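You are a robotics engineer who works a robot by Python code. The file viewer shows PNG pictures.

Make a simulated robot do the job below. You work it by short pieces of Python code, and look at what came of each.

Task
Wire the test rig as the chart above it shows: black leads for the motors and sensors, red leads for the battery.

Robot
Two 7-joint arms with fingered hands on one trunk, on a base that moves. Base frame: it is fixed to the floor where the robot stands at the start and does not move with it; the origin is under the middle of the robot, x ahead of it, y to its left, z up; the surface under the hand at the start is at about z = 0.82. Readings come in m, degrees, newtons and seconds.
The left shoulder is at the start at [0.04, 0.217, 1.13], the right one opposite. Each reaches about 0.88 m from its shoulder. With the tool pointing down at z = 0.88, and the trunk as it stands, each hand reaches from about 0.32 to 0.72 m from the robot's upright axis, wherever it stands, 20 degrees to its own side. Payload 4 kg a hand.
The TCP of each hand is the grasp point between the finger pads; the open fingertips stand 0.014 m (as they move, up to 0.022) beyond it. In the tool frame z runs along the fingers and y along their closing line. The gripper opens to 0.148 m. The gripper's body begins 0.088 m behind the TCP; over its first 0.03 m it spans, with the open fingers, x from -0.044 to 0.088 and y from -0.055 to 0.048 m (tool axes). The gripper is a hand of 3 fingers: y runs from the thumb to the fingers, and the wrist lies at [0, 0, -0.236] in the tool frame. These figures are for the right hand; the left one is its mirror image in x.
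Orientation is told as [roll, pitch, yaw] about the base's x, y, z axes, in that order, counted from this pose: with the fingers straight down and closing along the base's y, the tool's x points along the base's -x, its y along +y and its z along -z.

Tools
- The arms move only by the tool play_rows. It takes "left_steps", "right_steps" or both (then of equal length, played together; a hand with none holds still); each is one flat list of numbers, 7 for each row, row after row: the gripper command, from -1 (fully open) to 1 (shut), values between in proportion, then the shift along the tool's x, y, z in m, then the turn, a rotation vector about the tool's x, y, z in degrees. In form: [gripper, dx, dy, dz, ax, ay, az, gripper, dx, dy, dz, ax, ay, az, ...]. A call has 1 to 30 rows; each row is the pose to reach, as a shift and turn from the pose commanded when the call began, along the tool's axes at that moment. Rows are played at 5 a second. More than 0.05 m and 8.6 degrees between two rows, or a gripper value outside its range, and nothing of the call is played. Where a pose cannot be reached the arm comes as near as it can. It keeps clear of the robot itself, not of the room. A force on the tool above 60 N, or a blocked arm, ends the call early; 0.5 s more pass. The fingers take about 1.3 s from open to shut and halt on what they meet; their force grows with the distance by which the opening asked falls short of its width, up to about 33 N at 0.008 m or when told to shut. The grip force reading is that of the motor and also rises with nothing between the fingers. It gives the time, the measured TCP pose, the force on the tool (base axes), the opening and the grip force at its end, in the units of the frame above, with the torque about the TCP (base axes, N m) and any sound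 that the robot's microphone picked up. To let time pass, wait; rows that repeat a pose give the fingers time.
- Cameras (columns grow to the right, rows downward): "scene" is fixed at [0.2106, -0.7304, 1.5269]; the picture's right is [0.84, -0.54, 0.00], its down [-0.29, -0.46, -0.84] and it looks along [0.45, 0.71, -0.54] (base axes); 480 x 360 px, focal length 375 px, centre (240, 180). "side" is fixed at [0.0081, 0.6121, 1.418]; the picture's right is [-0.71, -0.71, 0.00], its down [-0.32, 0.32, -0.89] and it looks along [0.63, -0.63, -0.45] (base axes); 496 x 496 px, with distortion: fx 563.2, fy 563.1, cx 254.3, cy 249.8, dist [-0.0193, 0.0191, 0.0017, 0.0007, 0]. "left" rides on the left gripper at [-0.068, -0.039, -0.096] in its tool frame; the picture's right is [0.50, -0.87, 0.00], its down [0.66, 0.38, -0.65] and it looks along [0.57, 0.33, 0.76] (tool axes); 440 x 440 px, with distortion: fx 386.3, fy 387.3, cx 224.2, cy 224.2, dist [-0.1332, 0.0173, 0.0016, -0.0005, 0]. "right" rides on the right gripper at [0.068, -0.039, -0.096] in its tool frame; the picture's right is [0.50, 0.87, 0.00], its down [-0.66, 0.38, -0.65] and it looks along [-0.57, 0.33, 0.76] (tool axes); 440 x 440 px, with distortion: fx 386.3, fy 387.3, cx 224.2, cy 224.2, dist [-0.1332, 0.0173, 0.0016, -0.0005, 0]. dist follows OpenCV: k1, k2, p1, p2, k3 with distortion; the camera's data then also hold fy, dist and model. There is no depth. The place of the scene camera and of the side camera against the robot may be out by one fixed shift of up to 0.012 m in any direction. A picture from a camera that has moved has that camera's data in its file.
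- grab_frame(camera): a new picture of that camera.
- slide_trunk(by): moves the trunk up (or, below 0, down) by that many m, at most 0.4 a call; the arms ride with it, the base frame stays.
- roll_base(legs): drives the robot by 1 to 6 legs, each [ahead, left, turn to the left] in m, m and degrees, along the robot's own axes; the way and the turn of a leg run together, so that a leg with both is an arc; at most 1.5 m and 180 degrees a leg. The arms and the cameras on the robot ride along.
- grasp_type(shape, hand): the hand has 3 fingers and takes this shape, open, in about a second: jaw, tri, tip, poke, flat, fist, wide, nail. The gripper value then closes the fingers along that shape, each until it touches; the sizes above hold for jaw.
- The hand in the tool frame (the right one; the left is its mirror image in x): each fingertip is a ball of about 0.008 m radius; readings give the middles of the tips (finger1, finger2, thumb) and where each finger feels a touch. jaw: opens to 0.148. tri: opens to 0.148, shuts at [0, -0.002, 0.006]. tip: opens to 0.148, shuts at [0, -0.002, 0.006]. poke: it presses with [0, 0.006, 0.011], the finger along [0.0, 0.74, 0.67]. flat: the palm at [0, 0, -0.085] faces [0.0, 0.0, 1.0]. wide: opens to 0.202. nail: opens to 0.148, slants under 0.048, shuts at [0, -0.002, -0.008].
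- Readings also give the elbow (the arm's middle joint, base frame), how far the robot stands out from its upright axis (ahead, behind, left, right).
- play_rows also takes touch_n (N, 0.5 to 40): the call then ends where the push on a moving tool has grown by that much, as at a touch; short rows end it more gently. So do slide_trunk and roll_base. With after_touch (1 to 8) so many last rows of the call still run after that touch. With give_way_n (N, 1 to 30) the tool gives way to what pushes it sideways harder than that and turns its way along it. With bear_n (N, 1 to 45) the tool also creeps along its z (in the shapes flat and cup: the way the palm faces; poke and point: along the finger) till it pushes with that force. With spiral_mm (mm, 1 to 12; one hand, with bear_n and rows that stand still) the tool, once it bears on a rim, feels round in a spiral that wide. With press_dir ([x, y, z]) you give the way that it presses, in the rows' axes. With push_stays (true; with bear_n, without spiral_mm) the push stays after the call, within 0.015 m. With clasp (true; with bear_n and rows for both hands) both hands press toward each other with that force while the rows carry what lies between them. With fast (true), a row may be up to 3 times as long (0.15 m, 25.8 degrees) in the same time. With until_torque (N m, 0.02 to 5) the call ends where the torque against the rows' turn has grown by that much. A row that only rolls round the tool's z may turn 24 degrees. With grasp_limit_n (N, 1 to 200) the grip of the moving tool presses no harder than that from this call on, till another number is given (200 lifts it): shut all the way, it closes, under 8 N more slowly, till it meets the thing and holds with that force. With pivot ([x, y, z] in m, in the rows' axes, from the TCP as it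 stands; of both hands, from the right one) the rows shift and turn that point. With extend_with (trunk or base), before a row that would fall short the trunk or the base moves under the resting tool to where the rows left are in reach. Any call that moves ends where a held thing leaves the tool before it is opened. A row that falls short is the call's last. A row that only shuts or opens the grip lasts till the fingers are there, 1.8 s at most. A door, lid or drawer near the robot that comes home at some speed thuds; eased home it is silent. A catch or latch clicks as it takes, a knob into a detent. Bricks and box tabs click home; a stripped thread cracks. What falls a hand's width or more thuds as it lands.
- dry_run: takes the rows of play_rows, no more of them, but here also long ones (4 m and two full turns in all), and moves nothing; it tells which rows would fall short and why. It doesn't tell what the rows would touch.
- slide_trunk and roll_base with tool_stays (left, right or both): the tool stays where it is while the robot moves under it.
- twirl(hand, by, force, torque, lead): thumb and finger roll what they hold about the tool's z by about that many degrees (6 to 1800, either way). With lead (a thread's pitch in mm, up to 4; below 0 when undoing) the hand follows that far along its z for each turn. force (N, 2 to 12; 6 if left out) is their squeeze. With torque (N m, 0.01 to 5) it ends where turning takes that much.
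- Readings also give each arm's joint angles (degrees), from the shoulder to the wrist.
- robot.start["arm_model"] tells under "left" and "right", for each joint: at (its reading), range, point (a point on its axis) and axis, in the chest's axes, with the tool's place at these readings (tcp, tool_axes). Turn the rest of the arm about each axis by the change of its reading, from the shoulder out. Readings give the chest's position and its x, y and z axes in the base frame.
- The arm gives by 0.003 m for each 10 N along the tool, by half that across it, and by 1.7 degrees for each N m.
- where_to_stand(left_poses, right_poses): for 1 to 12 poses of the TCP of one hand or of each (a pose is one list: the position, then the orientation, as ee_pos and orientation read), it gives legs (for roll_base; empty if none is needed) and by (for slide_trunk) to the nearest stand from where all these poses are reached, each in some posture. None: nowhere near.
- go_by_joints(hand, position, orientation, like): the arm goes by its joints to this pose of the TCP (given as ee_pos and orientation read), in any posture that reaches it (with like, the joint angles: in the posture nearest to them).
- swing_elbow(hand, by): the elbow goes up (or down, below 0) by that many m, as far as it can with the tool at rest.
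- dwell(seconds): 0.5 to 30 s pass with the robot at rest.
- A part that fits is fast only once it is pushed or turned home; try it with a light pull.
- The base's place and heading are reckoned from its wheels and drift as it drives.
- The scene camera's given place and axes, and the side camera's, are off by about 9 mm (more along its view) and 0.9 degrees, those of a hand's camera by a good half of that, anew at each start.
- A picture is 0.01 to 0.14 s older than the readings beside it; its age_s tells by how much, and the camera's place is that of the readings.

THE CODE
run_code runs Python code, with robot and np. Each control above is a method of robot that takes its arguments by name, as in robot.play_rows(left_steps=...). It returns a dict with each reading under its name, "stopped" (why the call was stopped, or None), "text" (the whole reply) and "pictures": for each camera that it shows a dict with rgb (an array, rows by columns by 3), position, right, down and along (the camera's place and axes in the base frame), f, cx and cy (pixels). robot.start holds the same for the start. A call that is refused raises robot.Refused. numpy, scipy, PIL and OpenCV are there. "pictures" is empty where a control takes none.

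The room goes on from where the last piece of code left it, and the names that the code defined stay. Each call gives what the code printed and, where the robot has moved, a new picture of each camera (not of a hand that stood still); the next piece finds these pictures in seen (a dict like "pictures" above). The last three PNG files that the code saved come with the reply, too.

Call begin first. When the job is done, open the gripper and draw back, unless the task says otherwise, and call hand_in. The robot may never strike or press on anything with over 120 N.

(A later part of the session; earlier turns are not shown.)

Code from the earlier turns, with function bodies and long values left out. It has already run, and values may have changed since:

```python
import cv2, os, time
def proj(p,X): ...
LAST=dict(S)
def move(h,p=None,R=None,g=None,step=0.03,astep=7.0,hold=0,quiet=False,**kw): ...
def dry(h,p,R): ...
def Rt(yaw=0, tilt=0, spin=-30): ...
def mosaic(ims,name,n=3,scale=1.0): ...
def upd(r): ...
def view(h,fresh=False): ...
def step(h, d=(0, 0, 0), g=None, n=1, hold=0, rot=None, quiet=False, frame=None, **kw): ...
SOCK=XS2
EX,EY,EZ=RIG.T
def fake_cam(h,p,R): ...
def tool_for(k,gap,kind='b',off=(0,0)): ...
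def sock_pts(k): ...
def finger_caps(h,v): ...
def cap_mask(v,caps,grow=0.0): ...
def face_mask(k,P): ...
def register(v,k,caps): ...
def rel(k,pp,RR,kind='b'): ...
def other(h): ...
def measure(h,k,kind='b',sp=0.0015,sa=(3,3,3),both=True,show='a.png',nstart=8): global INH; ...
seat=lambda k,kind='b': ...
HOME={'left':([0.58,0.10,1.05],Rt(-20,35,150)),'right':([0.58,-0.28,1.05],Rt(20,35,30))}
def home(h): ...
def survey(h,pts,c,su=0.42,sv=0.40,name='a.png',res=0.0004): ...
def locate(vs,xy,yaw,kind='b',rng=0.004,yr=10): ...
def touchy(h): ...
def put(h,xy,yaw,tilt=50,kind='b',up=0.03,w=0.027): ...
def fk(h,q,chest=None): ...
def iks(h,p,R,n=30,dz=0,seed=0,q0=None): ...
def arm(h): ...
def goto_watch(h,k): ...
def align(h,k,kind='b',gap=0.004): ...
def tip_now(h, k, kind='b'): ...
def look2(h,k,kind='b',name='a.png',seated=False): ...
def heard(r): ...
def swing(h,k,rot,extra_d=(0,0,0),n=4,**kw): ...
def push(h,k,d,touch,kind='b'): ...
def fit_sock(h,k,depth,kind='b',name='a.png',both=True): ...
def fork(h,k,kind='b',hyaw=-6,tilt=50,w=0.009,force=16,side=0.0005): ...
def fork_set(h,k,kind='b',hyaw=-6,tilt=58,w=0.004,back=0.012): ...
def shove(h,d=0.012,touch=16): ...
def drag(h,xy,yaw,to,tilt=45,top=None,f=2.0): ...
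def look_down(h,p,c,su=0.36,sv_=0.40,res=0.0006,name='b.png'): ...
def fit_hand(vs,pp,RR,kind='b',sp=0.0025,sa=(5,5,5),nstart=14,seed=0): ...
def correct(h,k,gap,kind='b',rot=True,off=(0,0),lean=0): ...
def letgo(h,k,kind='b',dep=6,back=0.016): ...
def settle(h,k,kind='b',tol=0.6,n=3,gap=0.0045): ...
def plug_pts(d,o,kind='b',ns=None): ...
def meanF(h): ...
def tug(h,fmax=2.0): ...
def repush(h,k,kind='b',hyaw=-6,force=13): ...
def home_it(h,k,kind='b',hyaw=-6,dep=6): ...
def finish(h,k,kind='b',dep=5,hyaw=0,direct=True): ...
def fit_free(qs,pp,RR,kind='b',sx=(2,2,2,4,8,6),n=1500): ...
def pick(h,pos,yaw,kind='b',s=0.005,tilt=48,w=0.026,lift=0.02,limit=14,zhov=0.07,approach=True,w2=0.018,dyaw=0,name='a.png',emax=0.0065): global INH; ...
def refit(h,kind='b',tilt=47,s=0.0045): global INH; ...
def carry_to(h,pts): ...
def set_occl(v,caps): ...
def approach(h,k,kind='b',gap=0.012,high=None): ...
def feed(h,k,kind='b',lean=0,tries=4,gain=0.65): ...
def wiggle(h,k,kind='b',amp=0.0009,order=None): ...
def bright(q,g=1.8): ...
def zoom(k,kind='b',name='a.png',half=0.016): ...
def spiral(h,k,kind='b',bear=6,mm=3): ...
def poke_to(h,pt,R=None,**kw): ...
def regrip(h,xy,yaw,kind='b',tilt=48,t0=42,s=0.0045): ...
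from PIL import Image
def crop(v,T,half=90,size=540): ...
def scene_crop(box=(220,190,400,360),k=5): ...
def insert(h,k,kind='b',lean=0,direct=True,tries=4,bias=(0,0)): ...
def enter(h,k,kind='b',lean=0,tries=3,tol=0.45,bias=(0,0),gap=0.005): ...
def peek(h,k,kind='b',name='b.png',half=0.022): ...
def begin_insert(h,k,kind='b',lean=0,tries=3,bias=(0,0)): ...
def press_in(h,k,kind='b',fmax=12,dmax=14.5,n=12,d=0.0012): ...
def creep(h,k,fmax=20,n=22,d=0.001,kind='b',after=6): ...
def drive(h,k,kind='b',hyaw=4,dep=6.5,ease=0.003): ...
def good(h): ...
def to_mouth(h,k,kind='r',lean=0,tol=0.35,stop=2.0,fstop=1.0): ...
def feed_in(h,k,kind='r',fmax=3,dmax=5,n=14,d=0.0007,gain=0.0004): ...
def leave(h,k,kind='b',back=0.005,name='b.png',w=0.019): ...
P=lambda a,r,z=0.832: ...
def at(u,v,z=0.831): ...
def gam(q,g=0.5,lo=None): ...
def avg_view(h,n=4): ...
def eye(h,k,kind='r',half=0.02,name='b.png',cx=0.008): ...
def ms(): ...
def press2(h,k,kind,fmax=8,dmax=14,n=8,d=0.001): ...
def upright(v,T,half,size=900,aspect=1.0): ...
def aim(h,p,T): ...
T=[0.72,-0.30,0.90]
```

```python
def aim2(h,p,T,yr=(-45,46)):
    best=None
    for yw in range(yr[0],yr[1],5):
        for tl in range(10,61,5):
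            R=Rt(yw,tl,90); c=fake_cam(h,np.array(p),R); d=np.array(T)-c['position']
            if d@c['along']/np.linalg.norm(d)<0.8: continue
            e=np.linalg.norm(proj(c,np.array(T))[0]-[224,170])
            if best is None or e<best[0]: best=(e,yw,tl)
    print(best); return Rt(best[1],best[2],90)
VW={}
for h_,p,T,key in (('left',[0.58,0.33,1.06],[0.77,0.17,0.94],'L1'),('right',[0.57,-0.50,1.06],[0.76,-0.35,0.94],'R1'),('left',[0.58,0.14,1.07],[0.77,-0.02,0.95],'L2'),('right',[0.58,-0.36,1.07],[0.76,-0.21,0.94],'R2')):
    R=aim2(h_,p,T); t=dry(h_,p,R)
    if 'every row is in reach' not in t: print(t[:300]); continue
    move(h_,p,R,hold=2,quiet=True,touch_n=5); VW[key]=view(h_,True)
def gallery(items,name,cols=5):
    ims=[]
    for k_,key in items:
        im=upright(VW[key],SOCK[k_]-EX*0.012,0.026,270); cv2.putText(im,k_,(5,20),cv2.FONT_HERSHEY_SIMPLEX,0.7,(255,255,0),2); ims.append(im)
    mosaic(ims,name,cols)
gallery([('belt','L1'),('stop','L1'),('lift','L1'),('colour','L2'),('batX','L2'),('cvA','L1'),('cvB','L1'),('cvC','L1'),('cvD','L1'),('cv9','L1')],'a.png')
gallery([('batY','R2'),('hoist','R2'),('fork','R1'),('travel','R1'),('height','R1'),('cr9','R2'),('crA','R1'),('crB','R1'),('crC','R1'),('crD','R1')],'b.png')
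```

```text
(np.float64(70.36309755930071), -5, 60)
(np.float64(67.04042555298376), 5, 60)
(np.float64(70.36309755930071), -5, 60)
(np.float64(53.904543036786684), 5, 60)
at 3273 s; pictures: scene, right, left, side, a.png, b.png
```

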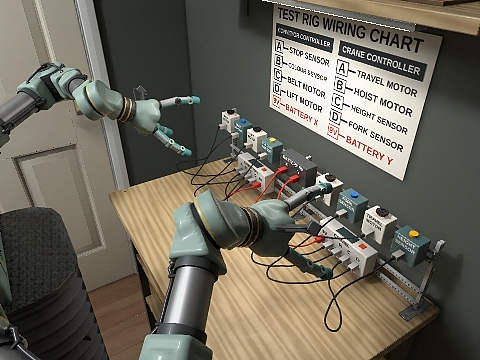

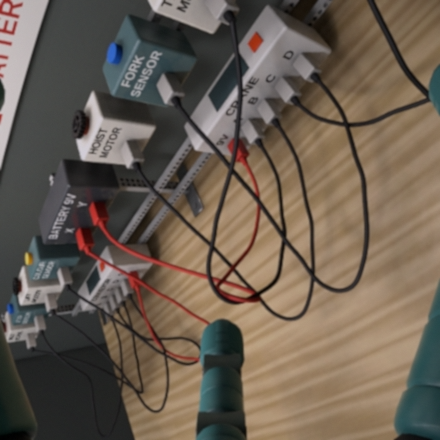

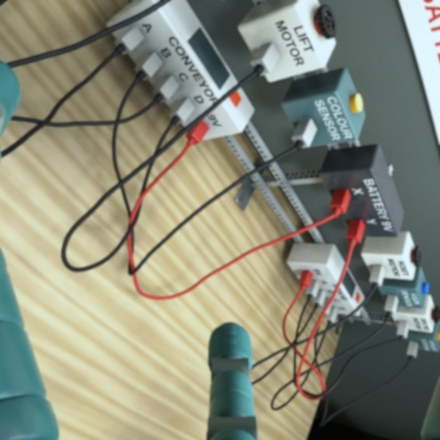

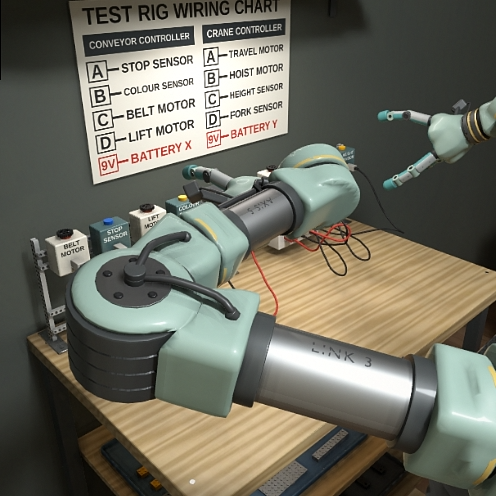

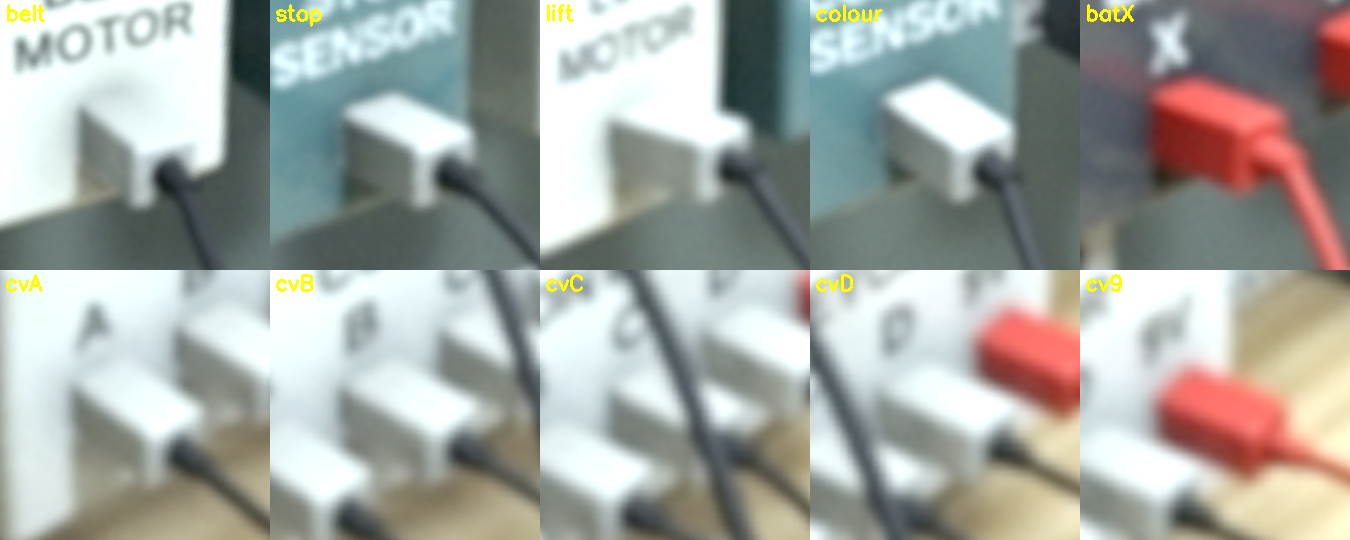

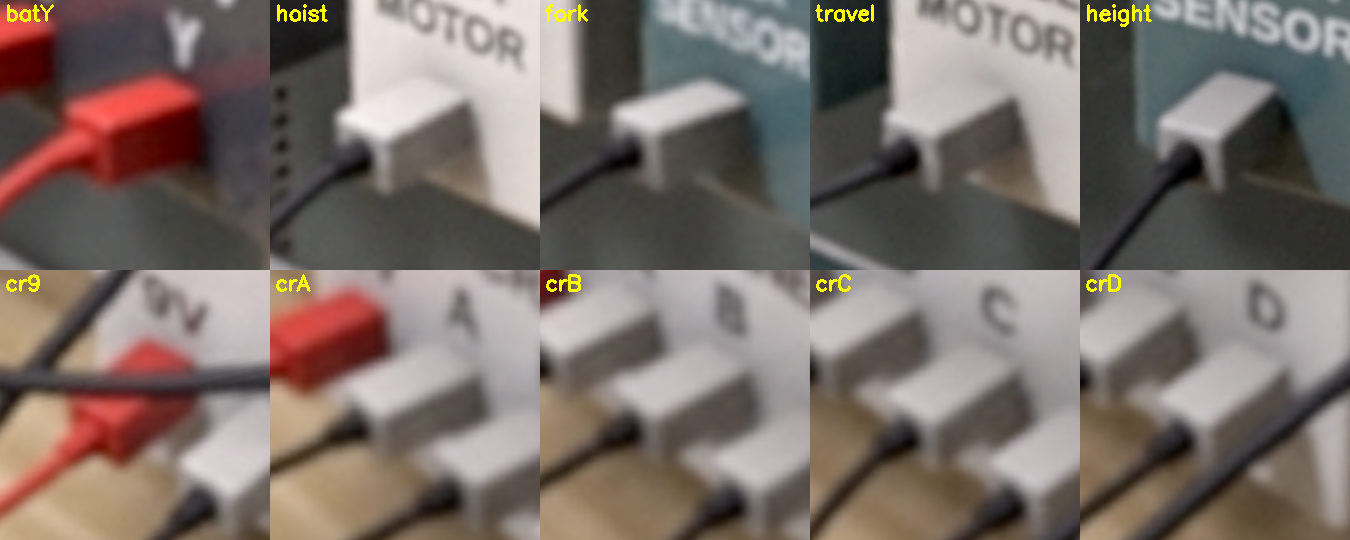

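```python
for h_,p in (('left',[0.42,0.28,1.08]),('right',[0.42,-0.30,1.08])):
    R=HOME[h_][1]; t=dry(h_,p,R); print(t[:80])
    if 'every row is in reach' in t: move(h_,p,R,g=-1,hold=2,quiet=True); arm(h_)
r=upd(robot.dwell(seconds=4)); print(heard(r),LAST['left_width'],LAST['right_width'],LAST['left_contact_force'],LAST['right_contact_force'],LAST['left_ee_pos'],LAST['right_ee_pos'])
scene_crop((180,0,460,360),3).save('a.png')
```

```text
every row is in reach
left fingertips at the last pose, as now bent (base frame)
left [120.2, 72.0, -83.3, 131.6, 128.5, -100.1, -46.4] elbow [0.1595, 0.5547, 1.1685]
every row is in reach
right fingertips at the last pose, as now bent (base frame
right [110.5, 73.6, -71.6, 130.3, 131.1, -106.2, -46.3] elbow [0.1577, -0.5587, 1.1481]
[] 0.1477 0.1461 [0.1, 0.5, -0.7] [-1.3, 0.8, 0.6] [0.4206, 0.2824, 1.0794] [0.4189, -0.3005, 1.0801]
at 3283 s; pictures: scene, right, left, side, a.png
```

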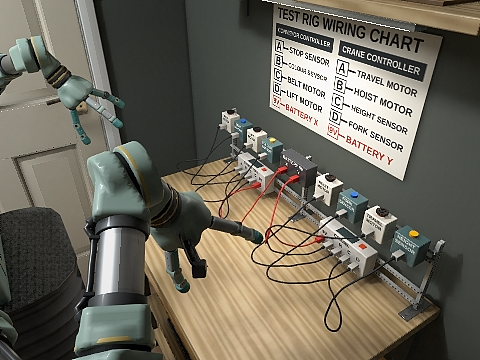

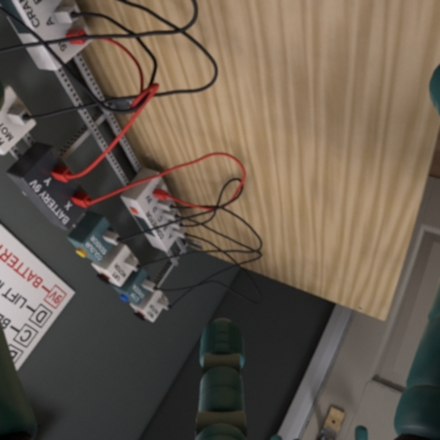

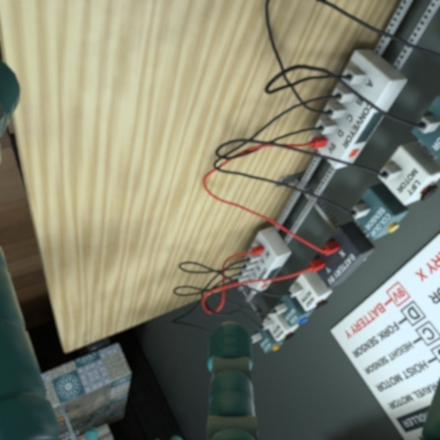

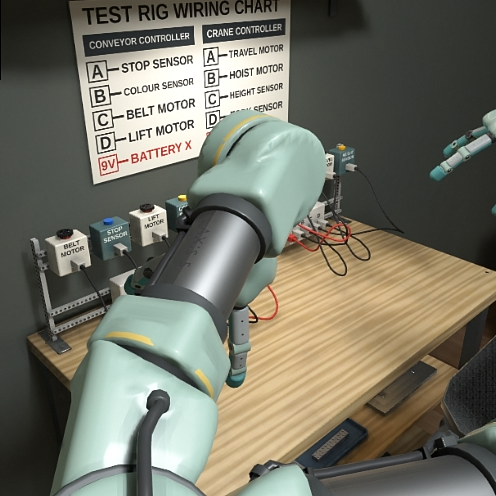

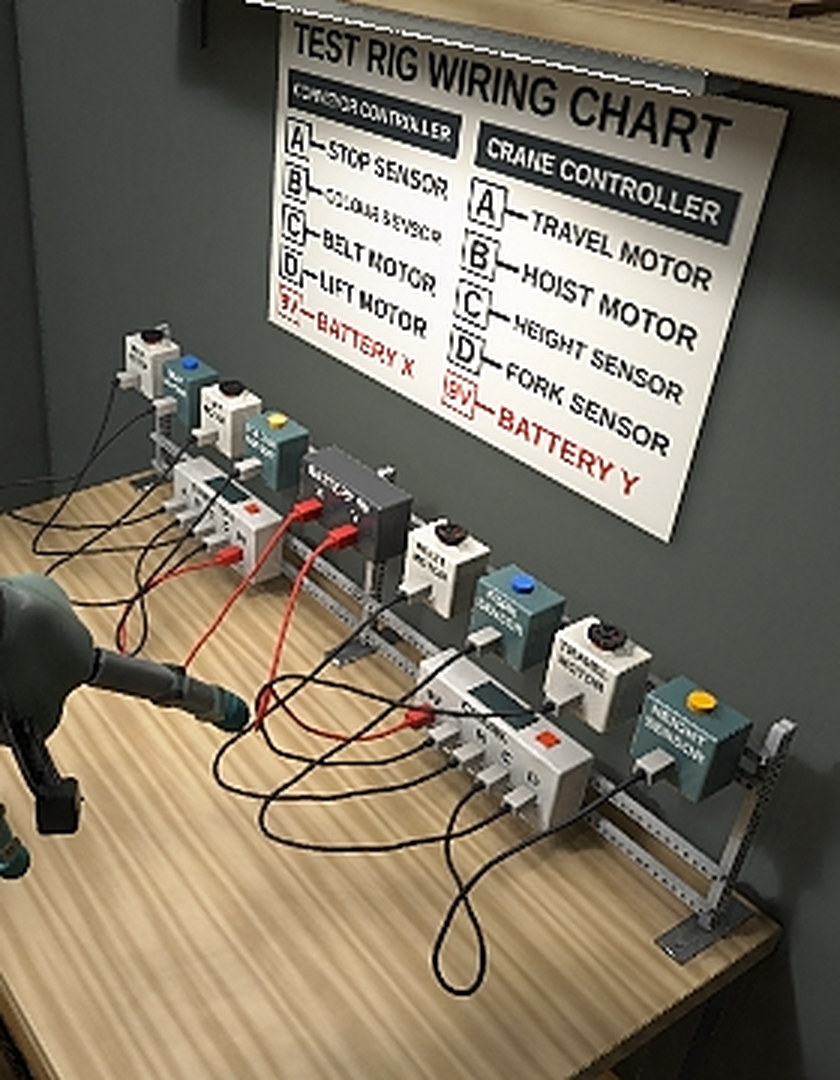

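Request:
hand_in()

```text
Handed in.
```

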